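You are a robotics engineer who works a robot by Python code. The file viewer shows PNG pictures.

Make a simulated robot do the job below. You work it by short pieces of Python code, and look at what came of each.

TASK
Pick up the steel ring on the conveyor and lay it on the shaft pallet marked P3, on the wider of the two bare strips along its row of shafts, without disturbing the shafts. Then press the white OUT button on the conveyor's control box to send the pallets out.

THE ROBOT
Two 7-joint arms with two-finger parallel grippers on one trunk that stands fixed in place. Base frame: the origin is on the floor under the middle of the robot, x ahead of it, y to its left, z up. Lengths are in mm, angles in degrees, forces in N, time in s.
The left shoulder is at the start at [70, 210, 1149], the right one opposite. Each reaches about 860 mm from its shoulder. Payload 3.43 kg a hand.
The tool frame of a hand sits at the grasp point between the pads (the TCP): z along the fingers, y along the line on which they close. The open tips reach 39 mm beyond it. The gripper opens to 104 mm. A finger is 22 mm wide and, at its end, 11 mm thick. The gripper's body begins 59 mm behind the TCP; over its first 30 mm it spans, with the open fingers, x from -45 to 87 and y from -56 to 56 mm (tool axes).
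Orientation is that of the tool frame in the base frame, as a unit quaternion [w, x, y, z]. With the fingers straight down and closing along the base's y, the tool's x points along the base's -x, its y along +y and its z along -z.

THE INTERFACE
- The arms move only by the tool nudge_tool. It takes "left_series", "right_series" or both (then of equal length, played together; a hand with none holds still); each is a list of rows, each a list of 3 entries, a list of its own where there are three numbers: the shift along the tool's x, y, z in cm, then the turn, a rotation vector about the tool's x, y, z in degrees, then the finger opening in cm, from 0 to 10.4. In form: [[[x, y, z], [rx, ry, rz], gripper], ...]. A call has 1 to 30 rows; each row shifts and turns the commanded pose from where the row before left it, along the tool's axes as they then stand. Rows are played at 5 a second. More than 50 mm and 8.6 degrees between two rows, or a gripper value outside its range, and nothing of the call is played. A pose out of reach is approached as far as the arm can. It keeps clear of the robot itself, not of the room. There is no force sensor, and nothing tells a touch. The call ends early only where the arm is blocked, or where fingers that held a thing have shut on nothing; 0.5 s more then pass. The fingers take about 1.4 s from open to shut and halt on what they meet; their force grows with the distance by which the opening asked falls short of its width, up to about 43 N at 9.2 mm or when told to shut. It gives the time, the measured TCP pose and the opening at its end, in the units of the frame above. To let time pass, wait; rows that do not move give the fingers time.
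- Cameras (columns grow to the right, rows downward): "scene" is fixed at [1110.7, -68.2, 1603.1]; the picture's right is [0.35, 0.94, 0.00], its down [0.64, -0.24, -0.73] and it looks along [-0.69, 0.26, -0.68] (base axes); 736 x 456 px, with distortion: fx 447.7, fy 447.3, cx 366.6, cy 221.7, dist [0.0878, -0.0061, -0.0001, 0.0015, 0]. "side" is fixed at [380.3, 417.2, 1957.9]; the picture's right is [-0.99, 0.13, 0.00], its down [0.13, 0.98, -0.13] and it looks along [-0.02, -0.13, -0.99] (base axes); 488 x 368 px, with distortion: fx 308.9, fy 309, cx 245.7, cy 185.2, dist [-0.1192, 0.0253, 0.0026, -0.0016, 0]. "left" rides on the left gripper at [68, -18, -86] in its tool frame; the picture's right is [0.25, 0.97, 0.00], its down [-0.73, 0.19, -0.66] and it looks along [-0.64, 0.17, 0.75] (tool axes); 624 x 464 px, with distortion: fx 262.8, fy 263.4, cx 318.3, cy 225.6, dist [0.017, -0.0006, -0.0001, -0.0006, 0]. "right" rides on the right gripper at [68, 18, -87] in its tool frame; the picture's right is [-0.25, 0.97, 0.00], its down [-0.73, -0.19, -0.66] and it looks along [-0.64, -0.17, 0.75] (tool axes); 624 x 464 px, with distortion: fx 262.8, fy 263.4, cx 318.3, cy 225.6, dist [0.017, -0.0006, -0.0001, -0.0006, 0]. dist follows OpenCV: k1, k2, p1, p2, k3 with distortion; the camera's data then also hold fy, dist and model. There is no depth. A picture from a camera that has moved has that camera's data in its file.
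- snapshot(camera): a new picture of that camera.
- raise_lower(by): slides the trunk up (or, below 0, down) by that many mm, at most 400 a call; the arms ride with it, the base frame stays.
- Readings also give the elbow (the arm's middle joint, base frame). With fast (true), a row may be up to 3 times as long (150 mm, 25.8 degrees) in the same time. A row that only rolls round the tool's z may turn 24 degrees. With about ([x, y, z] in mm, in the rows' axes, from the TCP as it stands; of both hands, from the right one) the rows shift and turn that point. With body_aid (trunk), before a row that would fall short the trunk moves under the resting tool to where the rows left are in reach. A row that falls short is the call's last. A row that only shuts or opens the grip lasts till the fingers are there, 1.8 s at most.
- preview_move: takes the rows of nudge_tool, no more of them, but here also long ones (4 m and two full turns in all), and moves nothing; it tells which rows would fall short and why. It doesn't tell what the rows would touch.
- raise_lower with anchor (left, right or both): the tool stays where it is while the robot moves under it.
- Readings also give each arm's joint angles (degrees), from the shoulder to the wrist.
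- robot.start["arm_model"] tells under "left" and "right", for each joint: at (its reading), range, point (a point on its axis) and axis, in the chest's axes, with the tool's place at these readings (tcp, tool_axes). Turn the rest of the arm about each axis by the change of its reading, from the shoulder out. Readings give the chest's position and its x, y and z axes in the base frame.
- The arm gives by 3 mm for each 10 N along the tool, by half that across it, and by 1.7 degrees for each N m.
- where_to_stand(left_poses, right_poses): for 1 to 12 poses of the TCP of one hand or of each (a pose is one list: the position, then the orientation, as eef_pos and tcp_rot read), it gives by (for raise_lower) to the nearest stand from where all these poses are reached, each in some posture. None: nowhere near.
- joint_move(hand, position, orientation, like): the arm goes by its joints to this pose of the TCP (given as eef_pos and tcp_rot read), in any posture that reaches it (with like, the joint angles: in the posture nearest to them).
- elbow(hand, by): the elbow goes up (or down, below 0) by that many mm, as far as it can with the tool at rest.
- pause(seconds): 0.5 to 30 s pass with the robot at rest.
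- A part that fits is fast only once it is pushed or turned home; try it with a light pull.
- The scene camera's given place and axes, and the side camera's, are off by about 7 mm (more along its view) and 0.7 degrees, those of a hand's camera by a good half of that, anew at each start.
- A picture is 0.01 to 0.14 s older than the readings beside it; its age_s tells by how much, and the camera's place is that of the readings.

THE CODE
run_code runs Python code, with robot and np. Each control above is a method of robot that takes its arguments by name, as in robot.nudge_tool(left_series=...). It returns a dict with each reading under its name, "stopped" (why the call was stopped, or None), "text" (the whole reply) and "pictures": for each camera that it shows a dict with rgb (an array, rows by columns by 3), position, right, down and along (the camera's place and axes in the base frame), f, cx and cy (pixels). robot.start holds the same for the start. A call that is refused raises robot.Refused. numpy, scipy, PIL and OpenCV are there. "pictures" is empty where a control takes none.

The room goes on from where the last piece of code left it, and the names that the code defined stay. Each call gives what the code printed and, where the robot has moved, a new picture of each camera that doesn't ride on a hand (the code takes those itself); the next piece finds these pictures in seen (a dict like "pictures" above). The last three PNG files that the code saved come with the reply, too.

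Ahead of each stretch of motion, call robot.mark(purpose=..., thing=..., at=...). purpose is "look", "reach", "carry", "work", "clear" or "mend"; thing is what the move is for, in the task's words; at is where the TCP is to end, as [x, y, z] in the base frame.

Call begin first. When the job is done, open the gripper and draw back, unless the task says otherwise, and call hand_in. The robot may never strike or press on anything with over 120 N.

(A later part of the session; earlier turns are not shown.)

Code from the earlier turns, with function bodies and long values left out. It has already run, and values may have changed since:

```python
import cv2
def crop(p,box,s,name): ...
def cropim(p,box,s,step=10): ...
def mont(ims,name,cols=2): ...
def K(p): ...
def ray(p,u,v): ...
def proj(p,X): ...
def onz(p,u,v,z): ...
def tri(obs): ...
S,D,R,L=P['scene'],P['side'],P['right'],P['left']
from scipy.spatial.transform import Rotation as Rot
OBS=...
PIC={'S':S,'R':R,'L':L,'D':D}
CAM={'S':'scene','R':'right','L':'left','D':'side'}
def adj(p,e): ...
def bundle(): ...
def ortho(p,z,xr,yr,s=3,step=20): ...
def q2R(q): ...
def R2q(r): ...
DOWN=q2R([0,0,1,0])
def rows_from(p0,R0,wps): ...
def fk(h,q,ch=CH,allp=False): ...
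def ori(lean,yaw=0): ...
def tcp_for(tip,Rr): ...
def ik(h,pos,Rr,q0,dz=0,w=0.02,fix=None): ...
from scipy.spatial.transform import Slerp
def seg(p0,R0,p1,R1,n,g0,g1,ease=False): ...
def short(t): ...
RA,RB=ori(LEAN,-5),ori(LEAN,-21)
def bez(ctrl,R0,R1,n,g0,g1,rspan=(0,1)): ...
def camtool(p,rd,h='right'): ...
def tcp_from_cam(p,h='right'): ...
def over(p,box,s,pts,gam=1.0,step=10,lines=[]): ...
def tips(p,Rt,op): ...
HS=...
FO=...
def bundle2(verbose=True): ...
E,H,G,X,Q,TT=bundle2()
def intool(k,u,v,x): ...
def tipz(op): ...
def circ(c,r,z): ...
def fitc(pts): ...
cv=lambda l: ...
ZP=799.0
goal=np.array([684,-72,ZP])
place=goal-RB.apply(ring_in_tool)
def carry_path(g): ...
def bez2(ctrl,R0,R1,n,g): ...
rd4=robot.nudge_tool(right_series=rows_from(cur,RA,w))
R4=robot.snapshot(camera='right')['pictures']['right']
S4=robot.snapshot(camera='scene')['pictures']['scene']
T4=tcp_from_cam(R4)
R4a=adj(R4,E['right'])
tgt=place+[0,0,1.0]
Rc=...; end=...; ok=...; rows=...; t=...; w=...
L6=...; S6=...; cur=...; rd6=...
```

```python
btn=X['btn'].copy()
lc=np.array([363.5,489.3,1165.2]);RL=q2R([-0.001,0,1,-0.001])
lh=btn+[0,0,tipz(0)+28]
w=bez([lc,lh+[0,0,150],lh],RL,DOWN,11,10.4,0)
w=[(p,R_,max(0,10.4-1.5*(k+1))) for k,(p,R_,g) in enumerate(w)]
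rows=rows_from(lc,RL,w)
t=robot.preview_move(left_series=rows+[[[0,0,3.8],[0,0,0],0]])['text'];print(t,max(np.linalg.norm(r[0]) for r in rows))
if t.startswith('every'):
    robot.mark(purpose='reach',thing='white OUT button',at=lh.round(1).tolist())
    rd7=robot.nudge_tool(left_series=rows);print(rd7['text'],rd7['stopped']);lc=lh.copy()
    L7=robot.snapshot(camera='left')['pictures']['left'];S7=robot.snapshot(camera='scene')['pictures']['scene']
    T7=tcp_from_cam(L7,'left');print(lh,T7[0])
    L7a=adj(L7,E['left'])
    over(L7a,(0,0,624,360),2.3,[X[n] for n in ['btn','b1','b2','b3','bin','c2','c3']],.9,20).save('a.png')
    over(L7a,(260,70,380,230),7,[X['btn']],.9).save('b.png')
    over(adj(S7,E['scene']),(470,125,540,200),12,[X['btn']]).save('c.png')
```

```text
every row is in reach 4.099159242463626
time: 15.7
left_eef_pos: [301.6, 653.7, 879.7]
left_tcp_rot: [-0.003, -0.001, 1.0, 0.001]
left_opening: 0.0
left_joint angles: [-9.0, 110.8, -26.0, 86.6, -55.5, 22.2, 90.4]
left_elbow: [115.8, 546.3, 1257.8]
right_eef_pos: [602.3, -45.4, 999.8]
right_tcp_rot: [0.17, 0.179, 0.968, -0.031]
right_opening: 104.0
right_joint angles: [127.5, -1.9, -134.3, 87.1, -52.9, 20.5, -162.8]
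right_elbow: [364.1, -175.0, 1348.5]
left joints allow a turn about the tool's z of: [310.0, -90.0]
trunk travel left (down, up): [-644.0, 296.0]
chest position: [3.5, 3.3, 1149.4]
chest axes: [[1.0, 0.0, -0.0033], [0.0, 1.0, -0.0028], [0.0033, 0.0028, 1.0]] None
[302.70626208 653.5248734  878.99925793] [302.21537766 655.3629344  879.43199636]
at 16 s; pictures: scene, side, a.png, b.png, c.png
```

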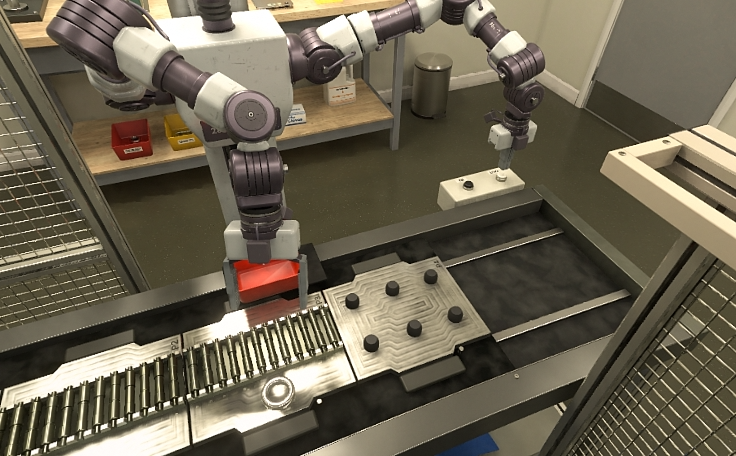

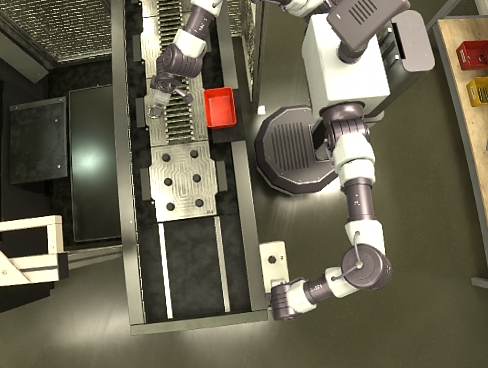

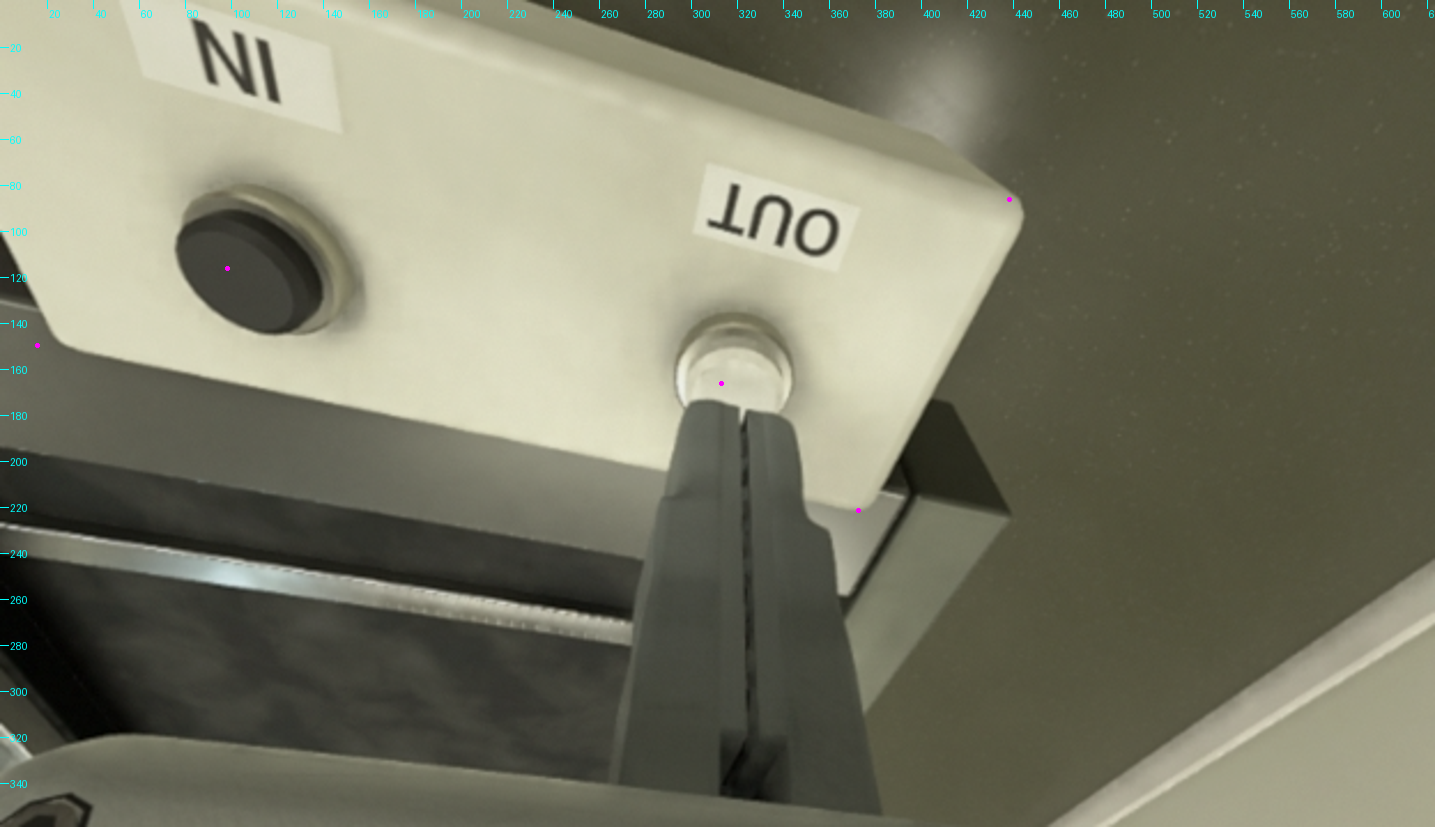

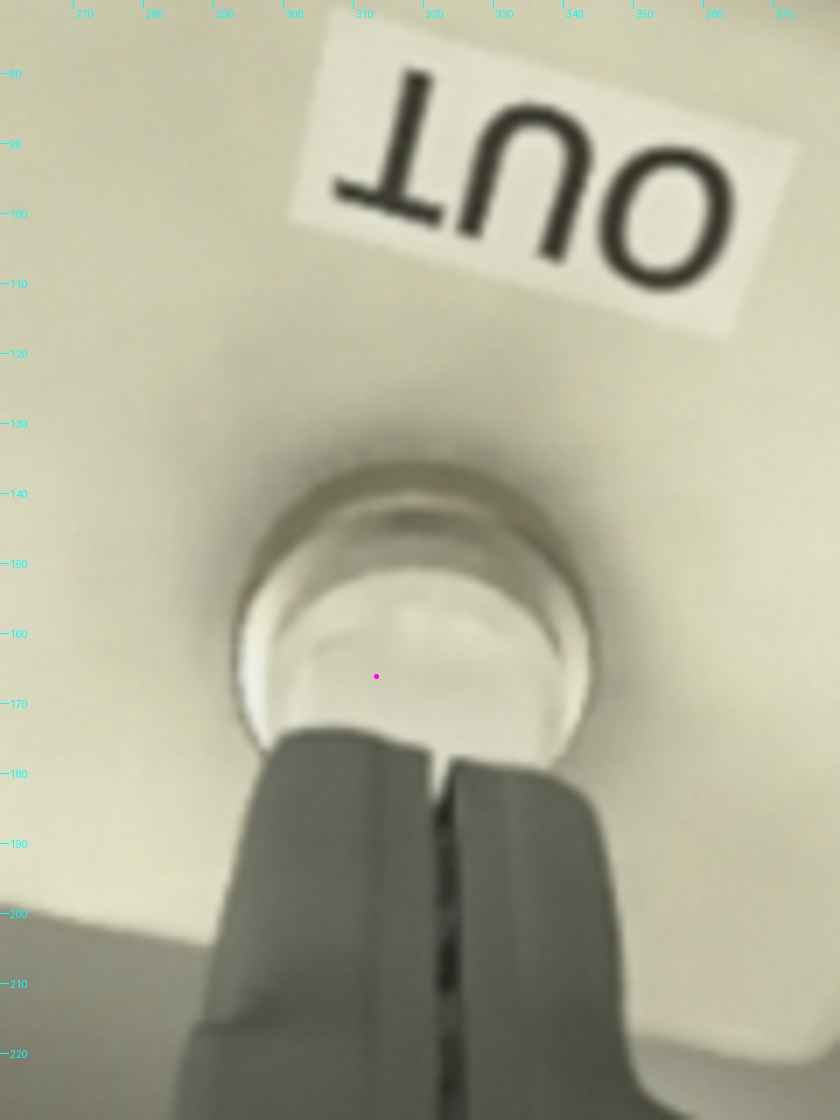

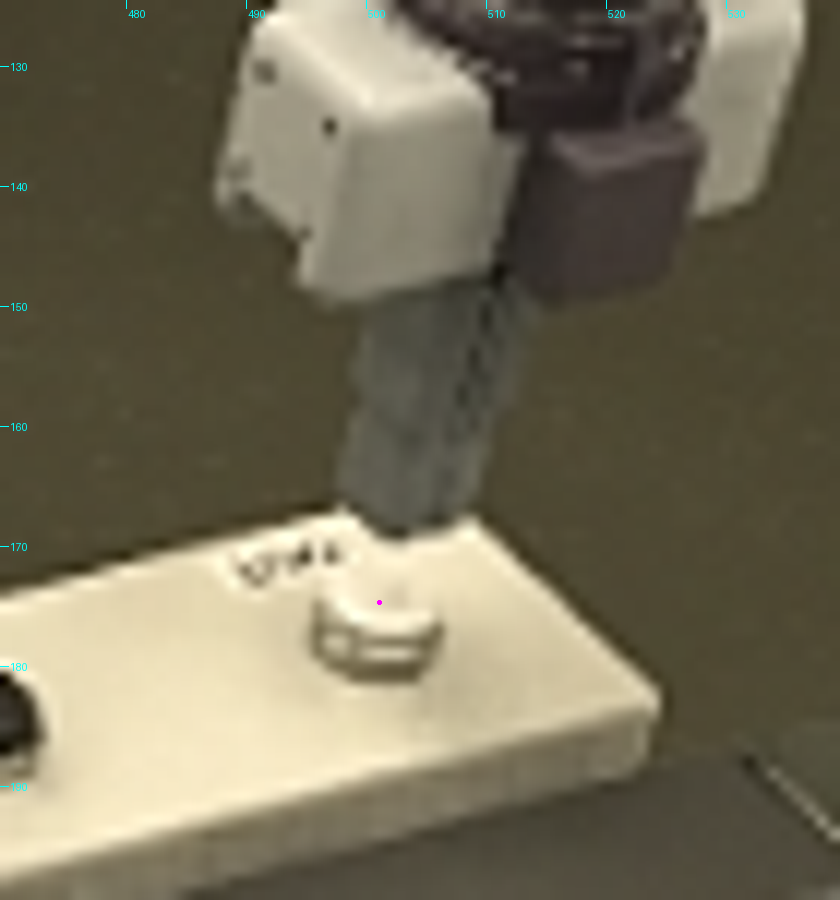

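```python
T6=tcp_from_cam(L6,'left')
PIC['L6']=L6;CAM['L6']='left';PIC['L7']=L7;CAM['L7']='left'
OBS['L6']=dict(l1=(455.6,3.2),l2=(478.6,11.7),l3=(471.5,25.4),l4=(449.2,16.7),btn=(451.3,49.3))
OBS['L7']=dict(l1=(307.1,70.6),l2=(373.8,90.2),l3=(363.6,118.1),l4=(300.6,100.8),btn=(318.7,170.5),bin=(101.7,117.8))
HS['L6']=(T6[0]*.6+np.array(rd6['left_eef_pos'])*.4,T6[1],104.);HS['L7']=(T7[0]*.6+np.array(rd7['left_eef_pos'])*.4,T7[1],0.)
FO+= [('L7','L7',1,1,1,322.5,177.1,.6),('S','L7',-1,1,1,505.7,169.0,.6)]
E2,H2,G2,X2,Q2,TT2=bundle2()
tip7=TT2['L7'][0]+TT2['L7'][1].apply([0,0,39+G2[2]+H2['L7'][6]]);print('tip',tip7,'btn-tip',X2['btn']-tip7)
bz=X2['btn']
over(Q2['L7'],(280,120,360,200),11,[bz],lines=[circ(bz,10.5,bz[2]),circ(bz,12.5,bz[2]-1.5),circ(bz,15.5,bz[2]-7),circ(bz,15.5,X2['l1'][2])]).save('a.png')
bz=X2['bin']
over(Q2['L7'],(65,70,165,155),10,[bz],lines=[circ(bz,10.5,bz[2]),circ(bz,12.5,bz[2]-1.5),circ(bz,15.5,bz[2]-7),circ(bz,15.5,X2['l1'][2])]).save('b.png')
```

```text
rms 0.5233464045149244 2.3470302527445313 G [-0.17  2.75 -0.44]
scene [ 1.71  3.31  5.88 -0.25  0.7   0.51]
side [-0.08  0.06 -4.94 -0.05 -0.09 -0.14]
left [ 0.79 -2.83  3.51 -0.01  0.09 -0.03]
right [ 1.19 -0.66  0.    0.1   0.14 -0.07]
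R [-0.63  0.15  0.45  0.04  0.06  0.   -0.02] [ 370.1   66.3 1191.3]
R1 [-0.48  1.47  0.04 -0.   -0.07  0.05 -5.02] [531.2 121.7 901.6]
L [ 1.04 -0.28  0.51  0.04 -0.02 -0.02 -0.  ] [ 363.5  488.8 1165.3]
L6 [-0.12 -0.16 -0.07 -0.01  0.01 -0.    0.  ] [ 363.5  490.5 1165.5]
L7 [  0.28  -0.93  -0.99  -0.01  -0.     0.03 -18.85] [302.2 653.8 878.6]
b1 [341.5 708.3 818. ] [1.2 1.9 2.8]
b2 [251.8 705.9 818.1] [1.3 2.1 3.2]
b3 [343.3 490.4 817.8] [1.  1.1 2.3]
bin [302.9 549.5 832.5] [0.9 1.1 1.9]
btn [303.1 655.1 832.8] [1.1 1.2 2.1]
c1 [486.3  72.7 799. ] [1.1 1.3 1.6]
c2 [485.6 361.5 798.9] [1.1 1.1 1.6]
c3 [713.5 362.1 798.9] [1.5 1.3 1.6]
c4 [713.8  72.1 798.9] [1.6 1.4 1.6]
l1 [260.9 638.4 821. ] [1.  1.2 2.9]
l2 [261.  672.  819.4] [1.1 1.6 3.5]
l3 [274.8 672.1 819. ] [1.2 1.5 3.1]
l4 [274.3 638.2 821.5] [1.1 1.2 2.7]
p1 [544.6 122.2 822. ] [1.1 1.2 1.5]
p2 [544.6 217.  821.9] [1.1 1.1 1.5]
p3 [543.  311.9 821.8] [1.4 1.2 1.5]
p4 [653.6 122.7 821.9] [1.4 1.3 1.5]
p5 [653.4 217.6 821.9] [1.4 1.3 1.5]
p6 [653.6 312.4 822. ] [1.4 1.2 1.5]
t1 [471.6 157.6 798.9] [1.1 1.2 1.6]
t2 [471.9 277.8 798.9] [1.1 1.1 1.6]
t3 [727.4 149.6 798.8] [1.7 1.4 1.6]
tip [302.18650396 653.79845735 858.84444728] btn-tip [  0.92442154   1.25703118 -26.06693893]
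at 16 s; pictures: a.png, b.png
```

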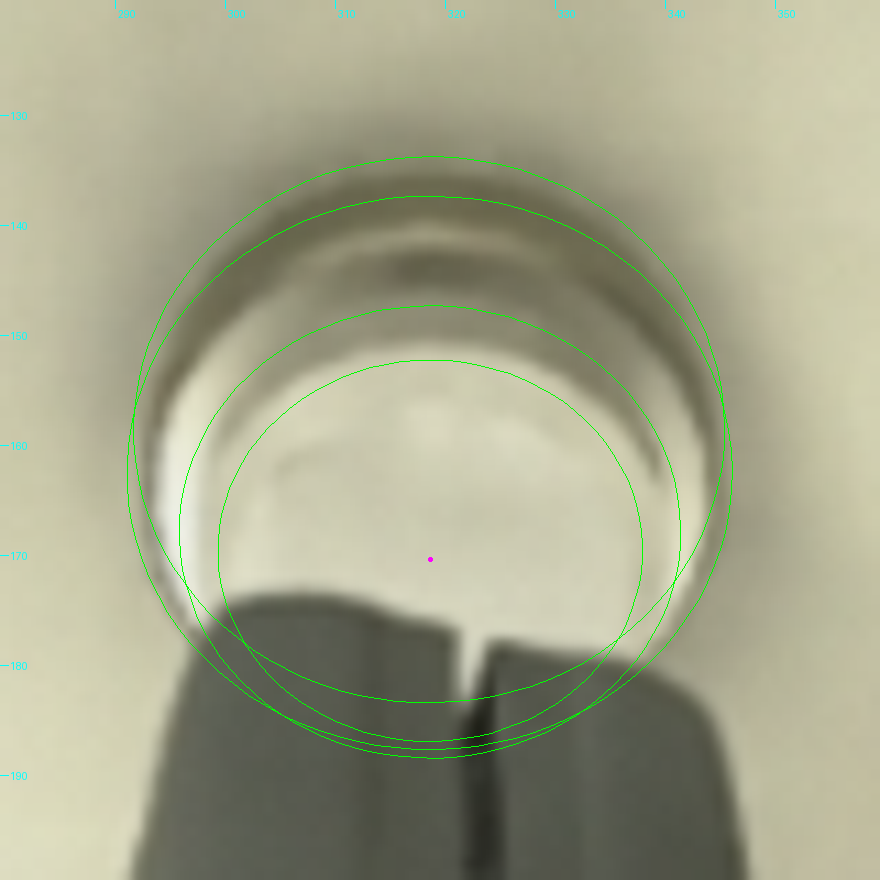

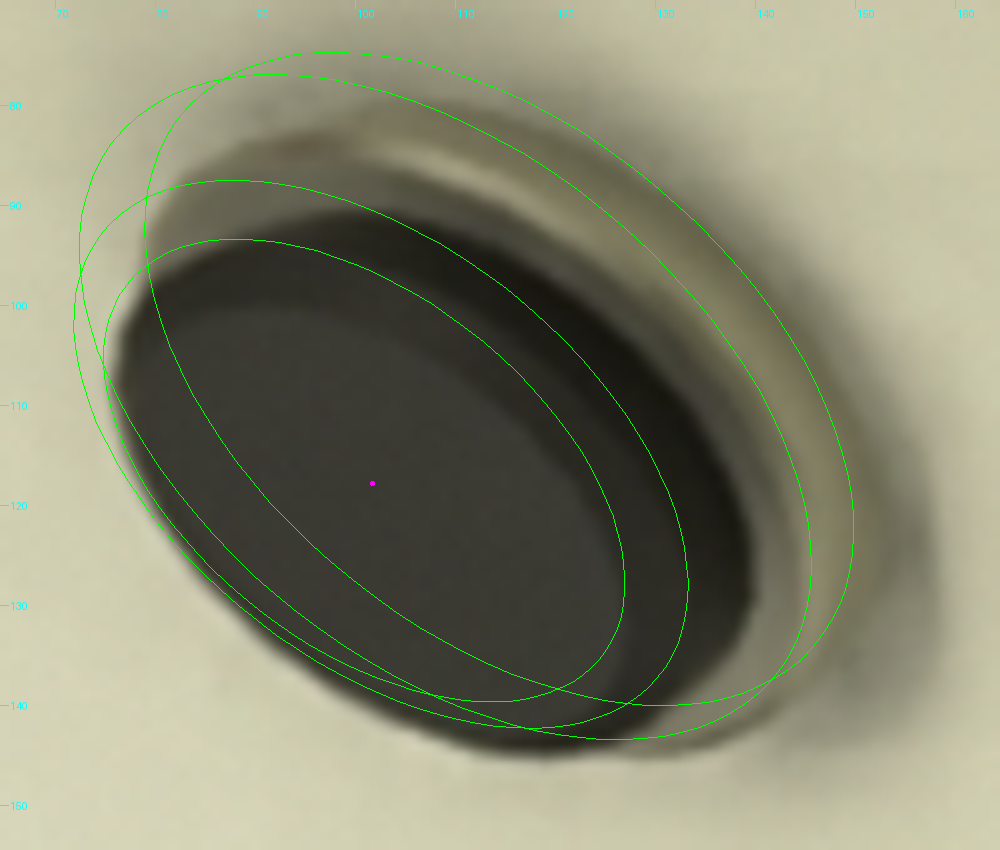

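```python
d=X2['btn']-tip7
top=lc+d;bot=top+[0,0,-8]
w=[(np.r_[top[:2],lc[2]-11],DOWN,0),(top+[0,0,5],DOWN,0),(top+[0,0,-1],DOWN,0),(top+[0,0,-5],DOWN,0),(bot,DOWN,0)]
robot.mark(purpose='work',thing='white OUT button',at=bot.round(1).tolist())
rd8=robot.nudge_tool(left_series=rows_from(lc,DOWN,w));lc=bot.copy()
L8=robot.snapshot(camera='left')['pictures']['left'];S8=robot.snapshot(camera='scene')['pictures']['scene']
print(rd8['text'],rd8['stopped'],bot,tcp_from_cam(L8,'left')[0])
cropim(L8,(260,130,380,260),7).save('a.png')
cropim(S8,(470,125,540,200),12).save('b.png')
```

```text
time: 17.1
left_eef_pos: [304.9, 655.1, 851.6]
left_tcp_rot: [0.0, 0.0, 1.0, 0.004]
left_opening: 0.0
left_joint angles: [-14.7, 107.5, -21.9, 84.2, -54.2, 19.9, 89.6]
left_elbow: [119.9, 552.5, 1234.1]
right_eef_pos: [600.7, -47.8, 1000.7]
right_tcp_rot: [0.17, 0.179, 0.969, -0.03]
right_opening: 104.0
right_joint angles: [127.4, -2.1, -134.4, 86.9, -52.9, 20.6, -162.8]
right_elbow: [362.9, -174.0, 1347.8]
left joints allow a turn about the tool's z of: [310.0, -90.0]
trunk travel left (down, up): [-644.0, 296.0]
chest position: [1.4, 1.8, 1149.0]
chest axes: [[1.0, 0.0002, -0.0019], [-0.0002, 1.0, -0.0005], [0.0019, 0.0005, 1.0]] None [303.63068362 654.78190458 844.932319  ] [301.33611769 656.27723193 850.57214993]
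at 17 s; pictures: scene, side, a.png, b.png
```

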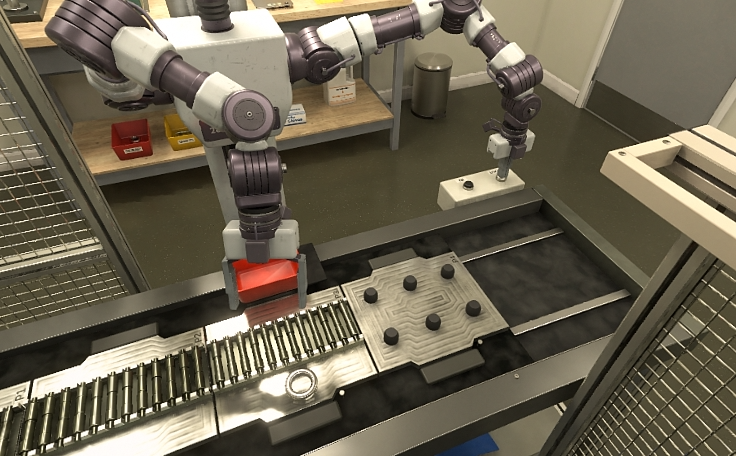

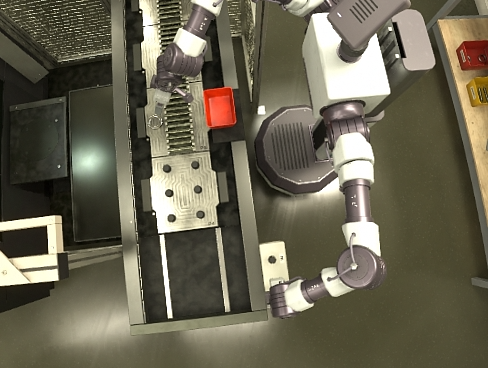

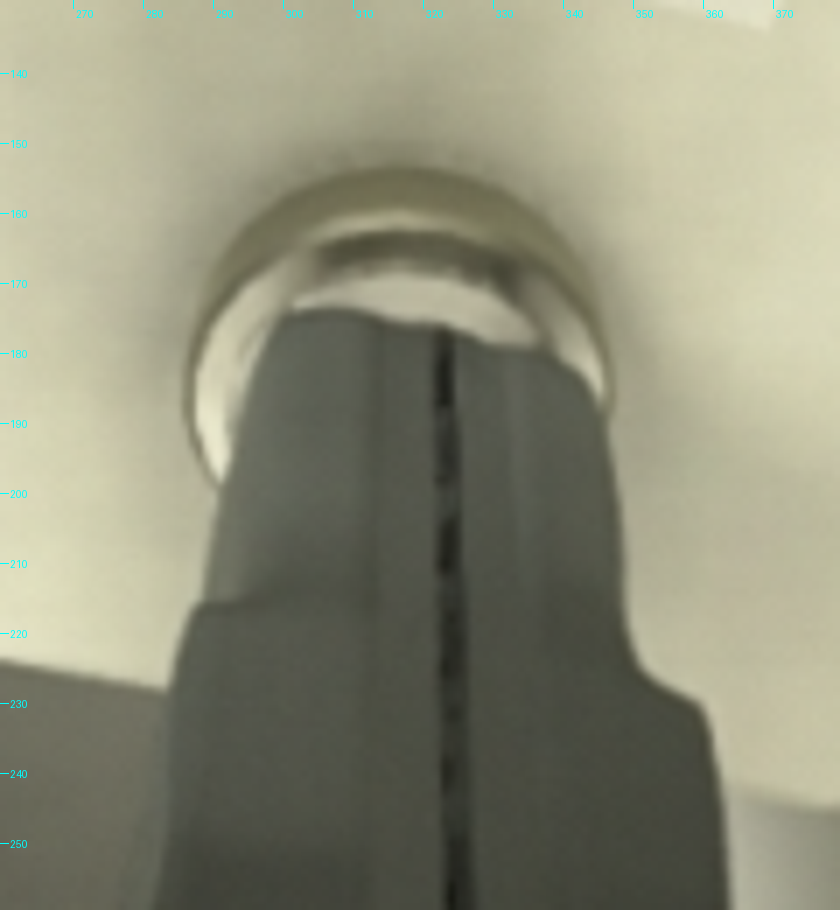

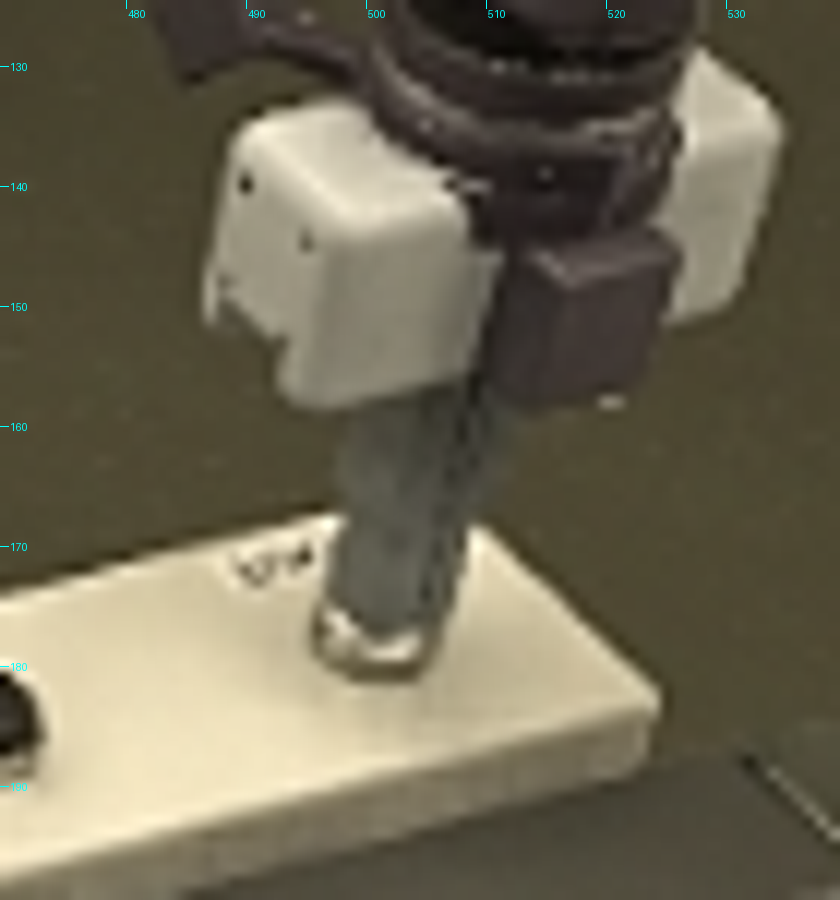

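```python
w=[(lc+[0,0,z],DOWN,g) for z,g in [(12,0),(40,0),(75,3),(108,6),(132,9),(142,10.4)]]
robot.mark(purpose='clear',thing='white OUT button',at=w[-1][0].round(1).tolist())
rd9=robot.nudge_tool(left_series=rows_from(lc,DOWN,w));lc=w[-1][0].copy();print(rd9['text'],rd9['stopped'])
```

```text
time: 19.5
left_eef_pos: [302.2, 652.9, 988.2]
left_tcp_rot: [0.0, 0.0, 1.0, 0.002]
left_opening: 103.8
left_joint angles: [-2.5, 121.8, -26.6, 86.7, -61.9, 33.0, 88.3]
left_elbow: [105.4, 518.7, 1323.0]
right_eef_pos: [602.3, -46.8, 1000.0]
right_tcp_rot: [0.17, 0.179, 0.968, -0.031]
right_opening: 104.0
right_joint angles: [127.5, -2.0, -134.3, 87.1, -52.9, 20.5, -162.8]
right_elbow: [362.0, -175.2, 1348.4]
left joints allow a turn about the tool's z of: [300.0, -90.0]
trunk travel left (down, up): [-644.0, 296.0]
chest position: [4.4, 2.4, 1149.0]
chest axes: [[1.0, 0.0, -0.0033], [0.0, 1.0, -0.0026], [0.0033, 0.0026, 1.0]] None
at 19 s; pictures: scene, side
```

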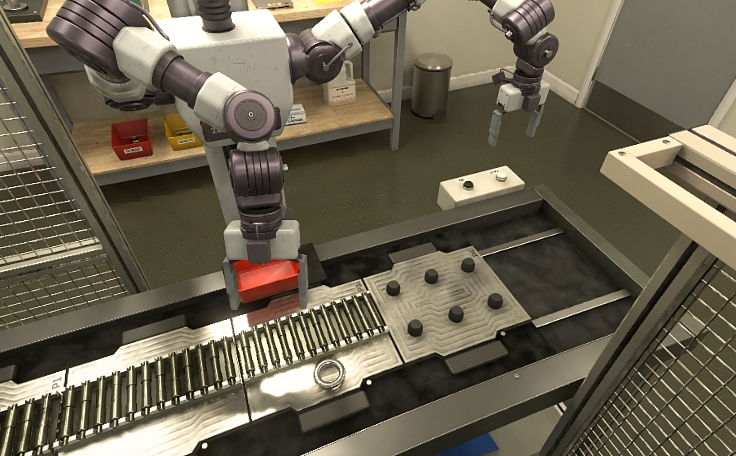

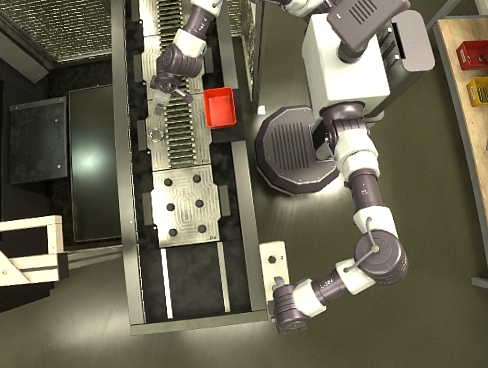

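```python
S9=seen['scene']
r=robot.pause(seconds=2);print(r['time'])
S10=robot.snapshot(camera='scene')['pictures']['scene'];R10=robot.snapshot(camera='right')['pictures']['right']
mont([ortho(adj(p,E['scene']),ZP,(460,760),(-240,500),1.0,50) for p in (S6,S8,S9,S10)],'a.png')
mont([ortho(adj(S6,E['scene']),ZP+7,(460,760),(-240,90),2.2),ortho(adj(S10,E['scene']),ZP+7,(460,760),(-145,185),2.2)],'b.png')
cropim(R10,(0,0,624,360),2.2,20).save('c.png')
```

```text
21.5
at 21 s; pictures: scene, side, a.png, b.png, c.png
```

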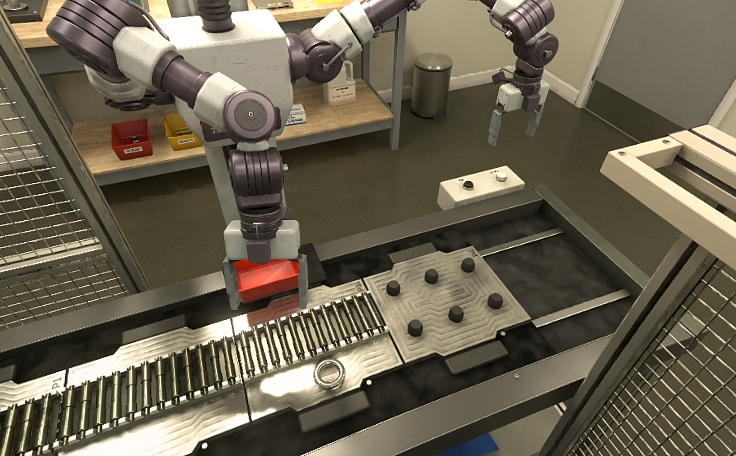

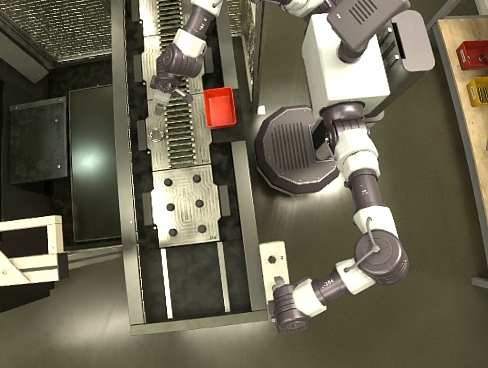

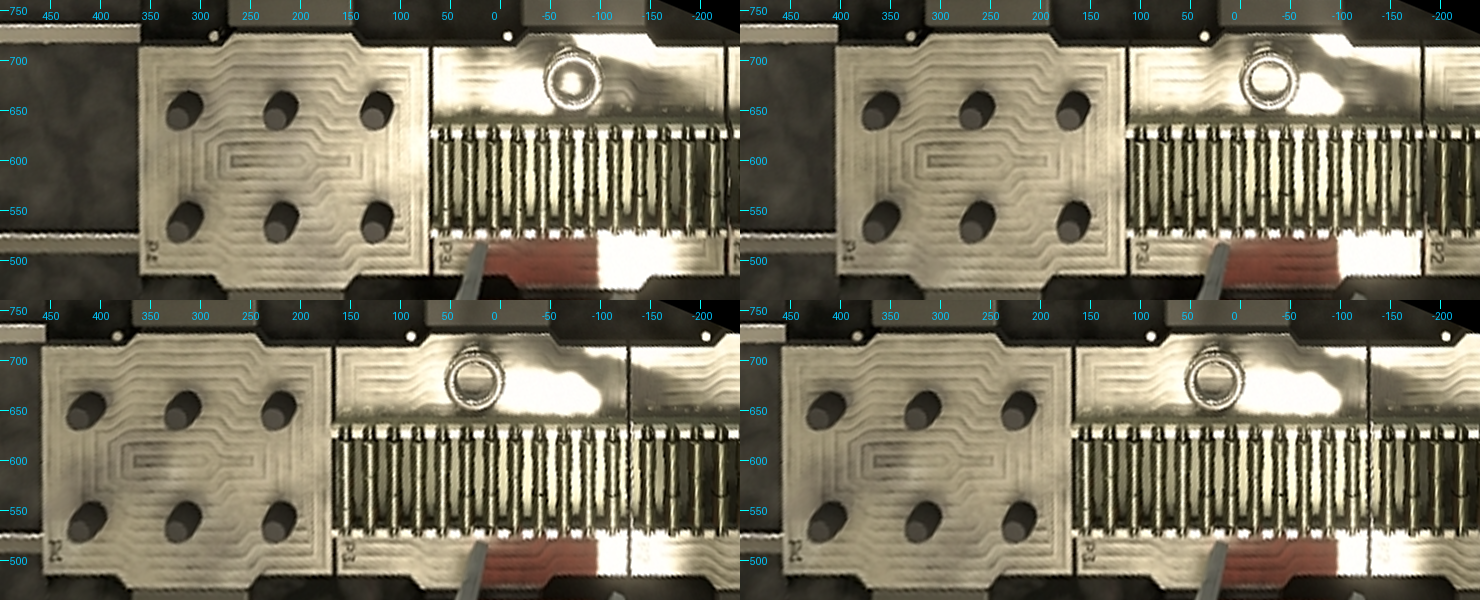

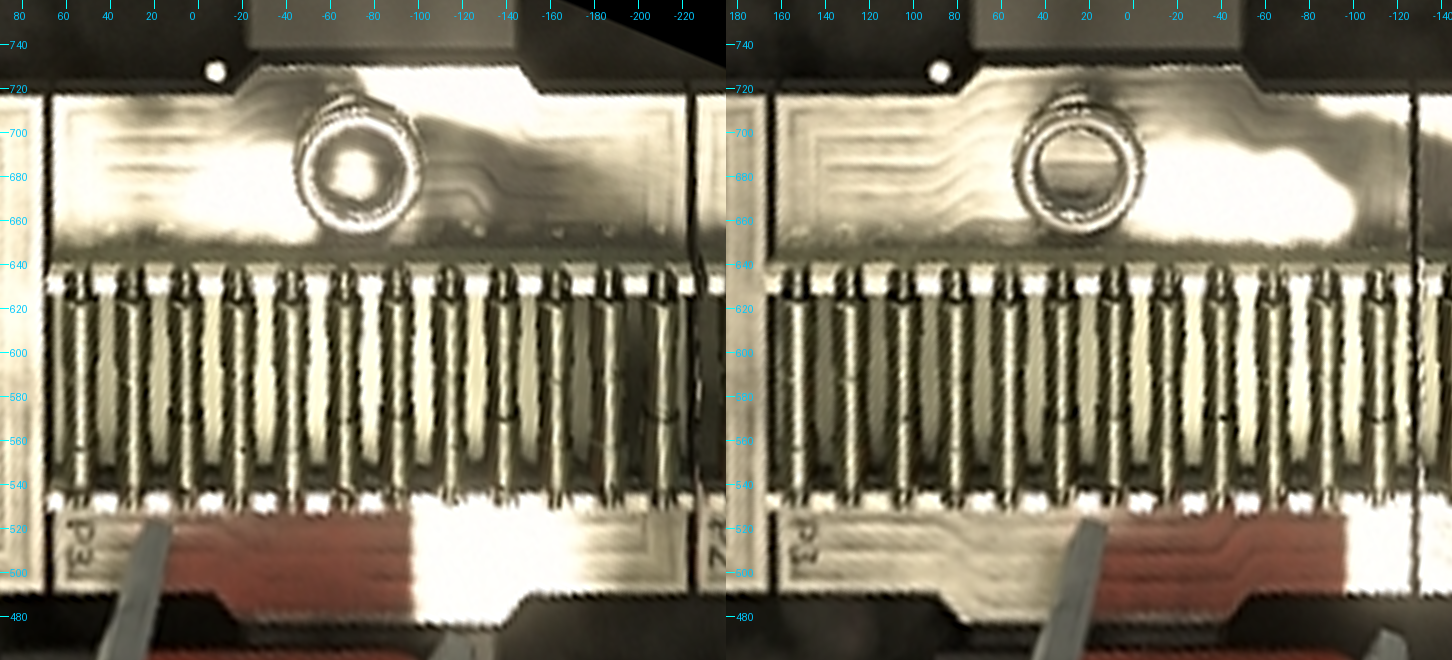

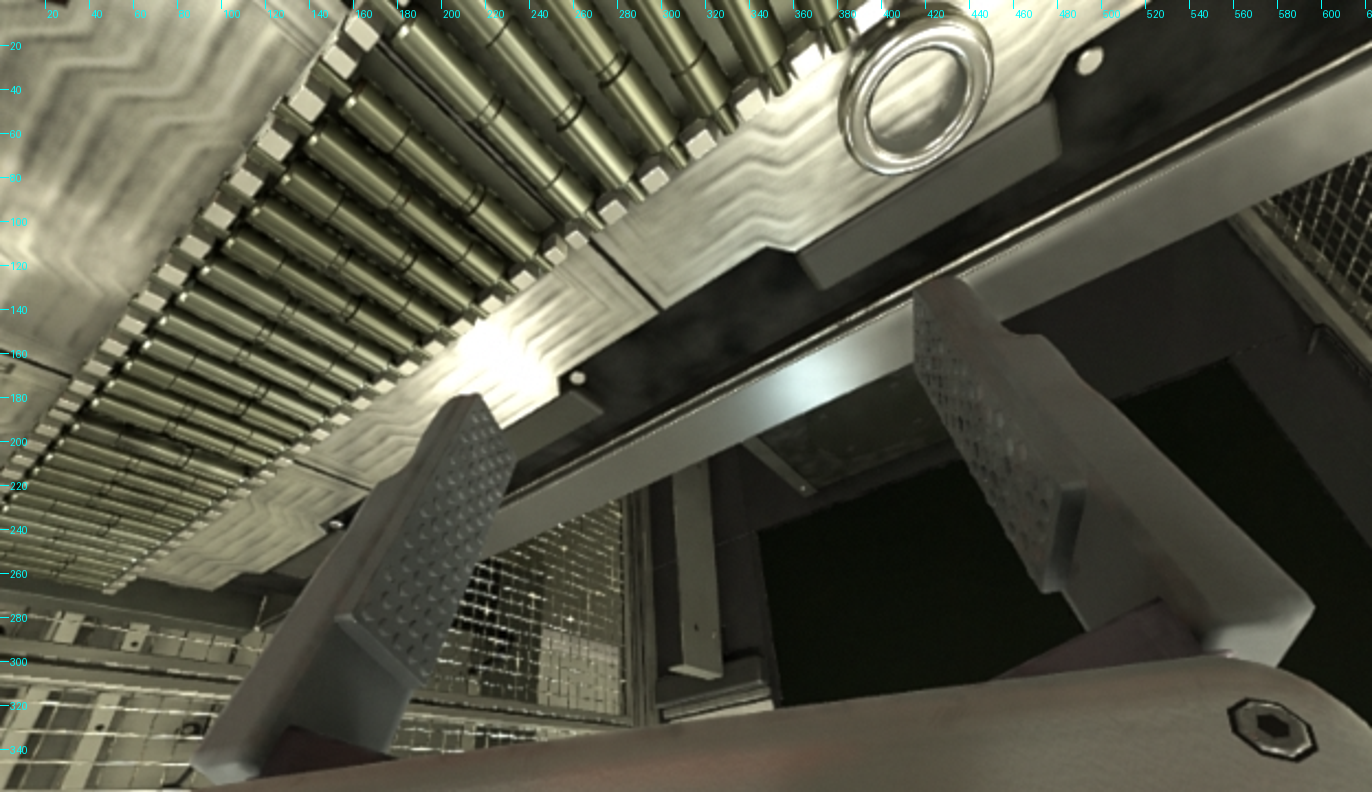

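```python
Sg=adj(S10,E2['scene']);ys=np.arange(300,730,1.0)
UV=proj(Sg,np.array([[x,y,ZP] for x in (585,595,605,615) for y in ys])).reshape(4,-1,2).astype(np.float32)
def front(p):
    g=cv2.remap(p['rgb'],UV[...,0],UV[...,1],cv2.INTER_LINEAR).mean((0,2))
    dark=np.convolve((g<75).astype(float),np.ones(12),'valid')>=12
    return ys[np.argmax(dark)] if dark.any() else ys[-1]
chk=[front(p) for p in (S6,S8,S10)];print(chk)
assert abs(chk[0]-362)<6 and abs(chk[2]-459)<6
bot2=bot+[0,-1,0.5]
w=[(np.r_[bot2[:2],bot2[2]+z],DOWN,0) for z in (132,115,95,75,56,39,25,14,7,3,0)]
robot.mark(purpose='mend',thing='white OUT button (the pallets stopped part way)',at=bot2.round(1).tolist())
rd11=robot.nudge_tool(left_series=rows_from(lc,DOWN,w));lc=bot2.copy()
last=front(robot.snapshot(camera='scene')['pictures']['scene']);print(rd11['time'],rd11['left_eef_pos'],rd11['left_opening'],rd11['stopped'],last)
robot.mark(purpose='work',thing='white OUT button',at=bot2.round(1).tolist())
for k in range(12):
    r=robot.pause(seconds=0.5);f_=front(robot.snapshot(camera='scene')['pictures']['scene']);print(r['time'],f_)
    if abs(f_-last)<3:break
    last=f_
```

```text
[np.float64(364.0), np.float64(407.0), np.float64(461.0)]
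24.1 [302.3, 652.2, 851.5] 0.0 None 510.0
24.6 564.0
25.1 300.0
25.7 304.0
26.2 300.0
26.7 300.0
at 27 s; pictures: scene, side
```

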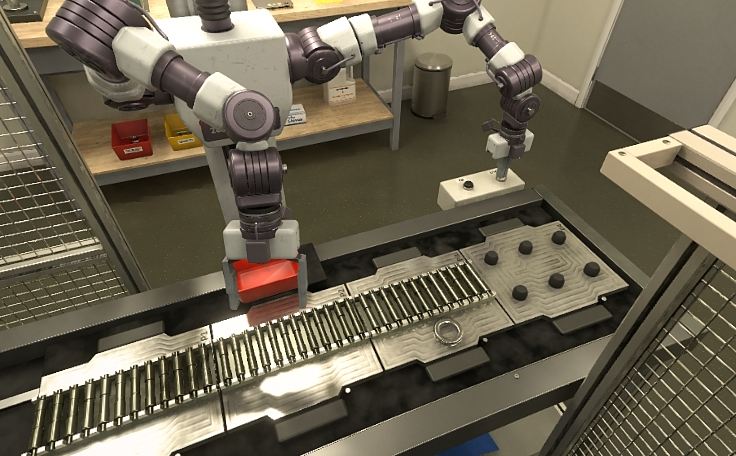

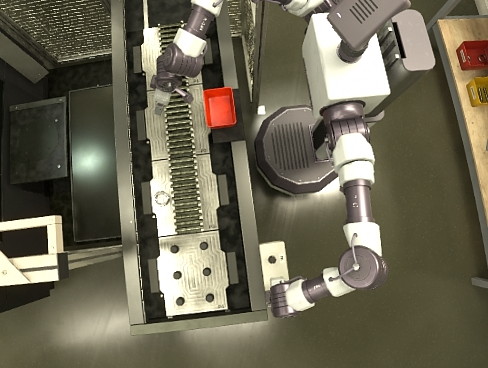

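```python
ys=np.arange(560,730,1.0)
UV=proj(Sg,np.array([[x,y,ZP] for x in (585,595,605,615) for y in ys])).reshape(4,-1,2).astype(np.float32)
S11=seen['scene'];S12=robot.snapshot(camera='scene')['pictures']['scene']
f1,f2=front(S11),front(S12);print(f1,f2)
# at about 110 mm/s from 564 at 24.6 s, a running belt would be past 780 by now
if abs(f1-f2)<3 and f2<725:
    w=[(lc+[0,0,z],DOWN,g) for z,g in [(12,0),(36,3),(65,6),(93,9),(116,10.4),(132,10.4),(142,10.4)]]
    robot.mark(purpose='clear',thing='white OUT button',at=w[-1][0].round(1).tolist())
    rd13=robot.nudge_tool(left_series=rows_from(lc,DOWN,w));lc=w[-1][0].copy();print(rd13['text'],rd13['stopped'])
S13=robot.snapshot(camera='scene')['pictures']['scene'];D13=robot.snapshot(camera='side')['pictures']['side'];L13=robot.snapshot(camera='left')['pictures']['left']
sh=front(S13)-364;print('shift',sh)
mont([ortho(adj(S,E['scene']),ZP+7,(460,760),(-240,90),2.1),ortho(adj(S13,E['scene']),ZP+7,(460,760),(-240+sh,90+sh),2.1),ortho(adj(D,E['side']),ZP+7,(460,760),(-240,90),2.1),ortho(adj(D13,E['side']),ZP+7,(460,760),(-240+sh,90+sh),2.1)],'a.png')
cropim(L13,(0,0,624,360),2.2,20).save('b.png')
```

```text
713.0 713.0
time: 28.5
left_eef_pos: [302.9, 652.5, 987.0]
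left_tcp_rot: [-0.001, 0.001, 1.0, -0.001]
left_opening: 103.3
left_joint angles: [-2.8, 121.7, -26.0, 86.2, -62.7, 33.4, 87.8]
left_elbow: [110.3, 521.2, 1321.2]
right_eef_pos: [601.7, -47.1, 1000.5]
right_tcp_rot: [0.17, 0.179, 0.968, -0.031]
right_opening: 104.0
right_joint angles: [127.6, -2.0, -134.3, 87.0, -53.0, 20.6, -162.8]
right_elbow: [362.6, -173.7, 1346.4]
left joints allow a turn about the tool's z of: [300.0, -90.0]
trunk travel left (down, up): [-644.0, 296.0]
chest position: [2.4, 3.0, 1148.3]
chest axes: [[1.0, 0.0, -0.0033], [0.0, 1.0, -0.0025], [0.0033, 0.0025, 1.0]] None
shift 349.0
at 29 s; pictures: scene, side, a.png, b.png
```

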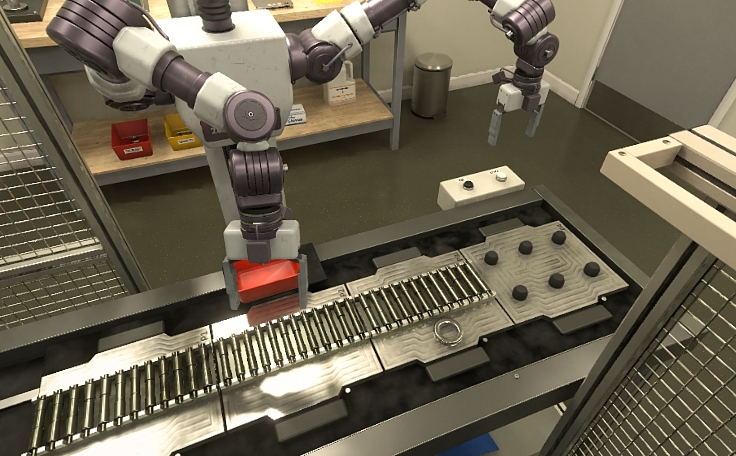

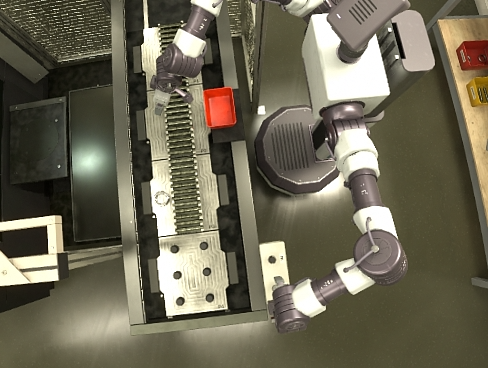

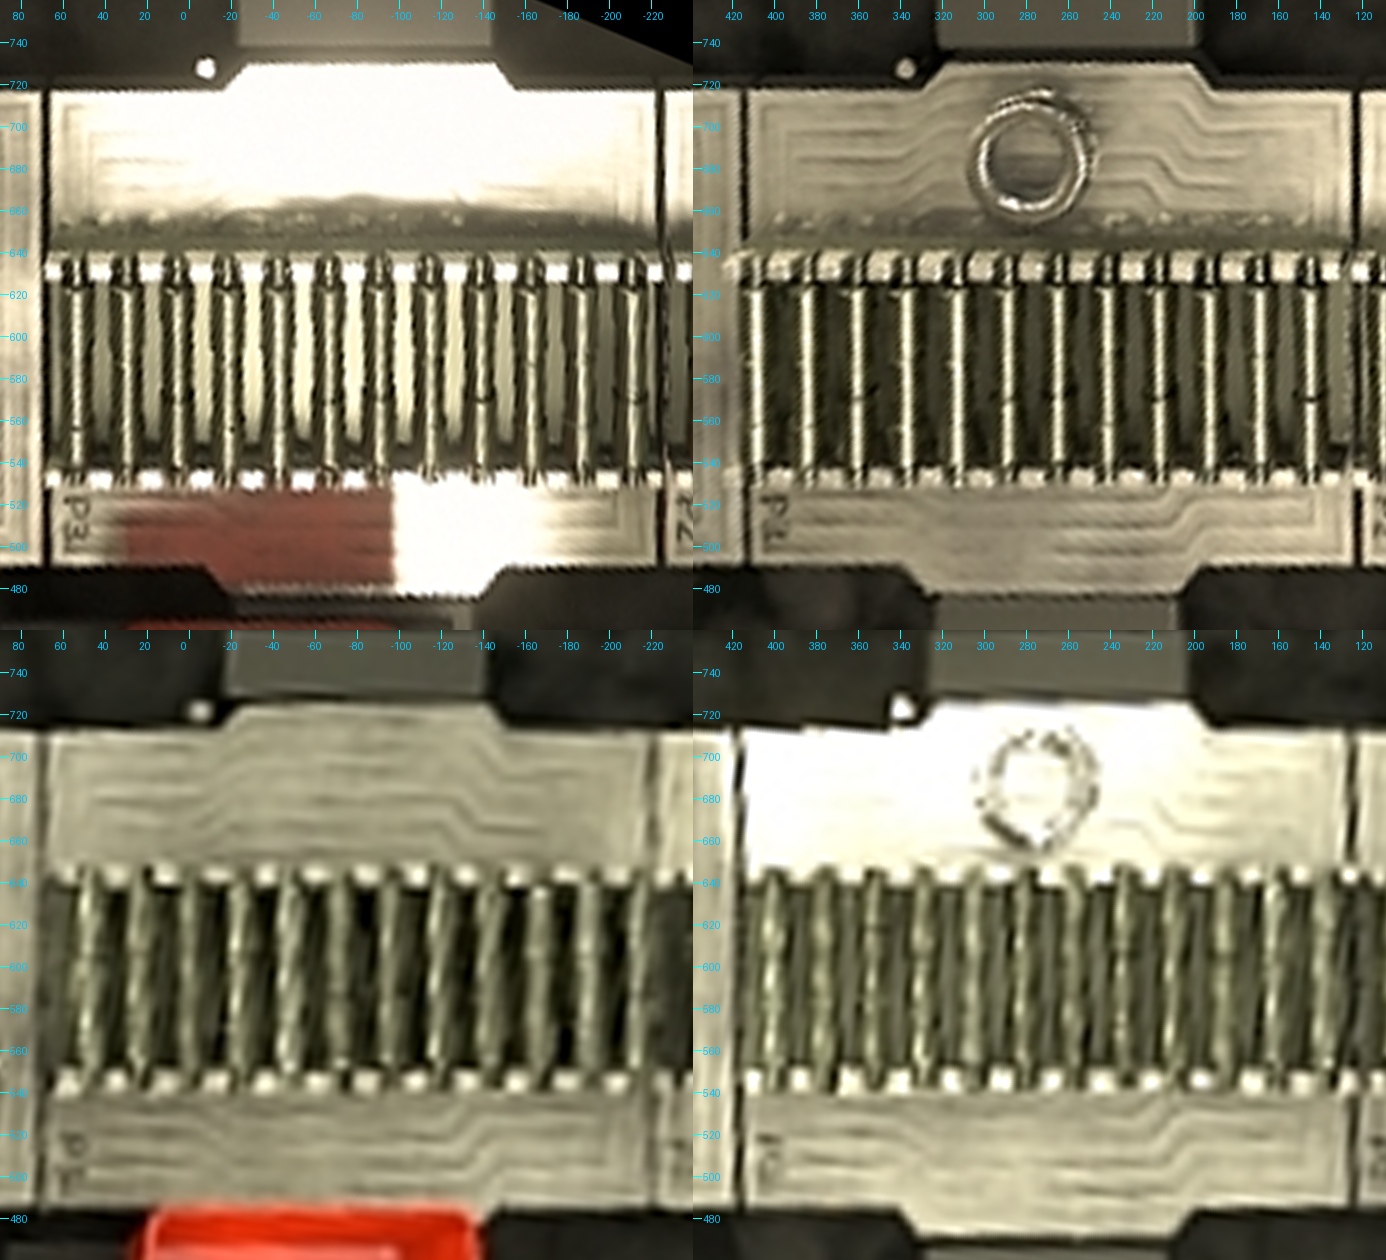

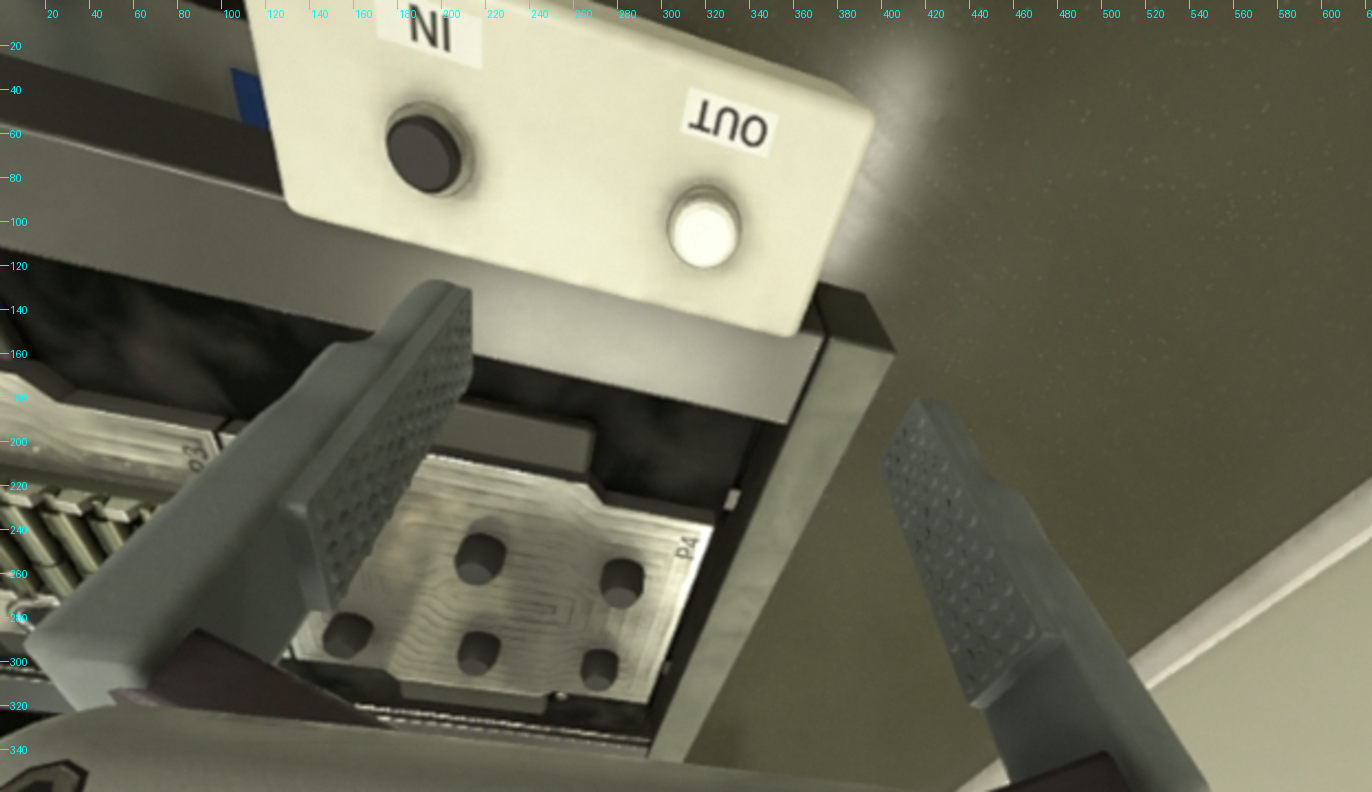

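Request:
hand_in()

```text
Handed in.
```

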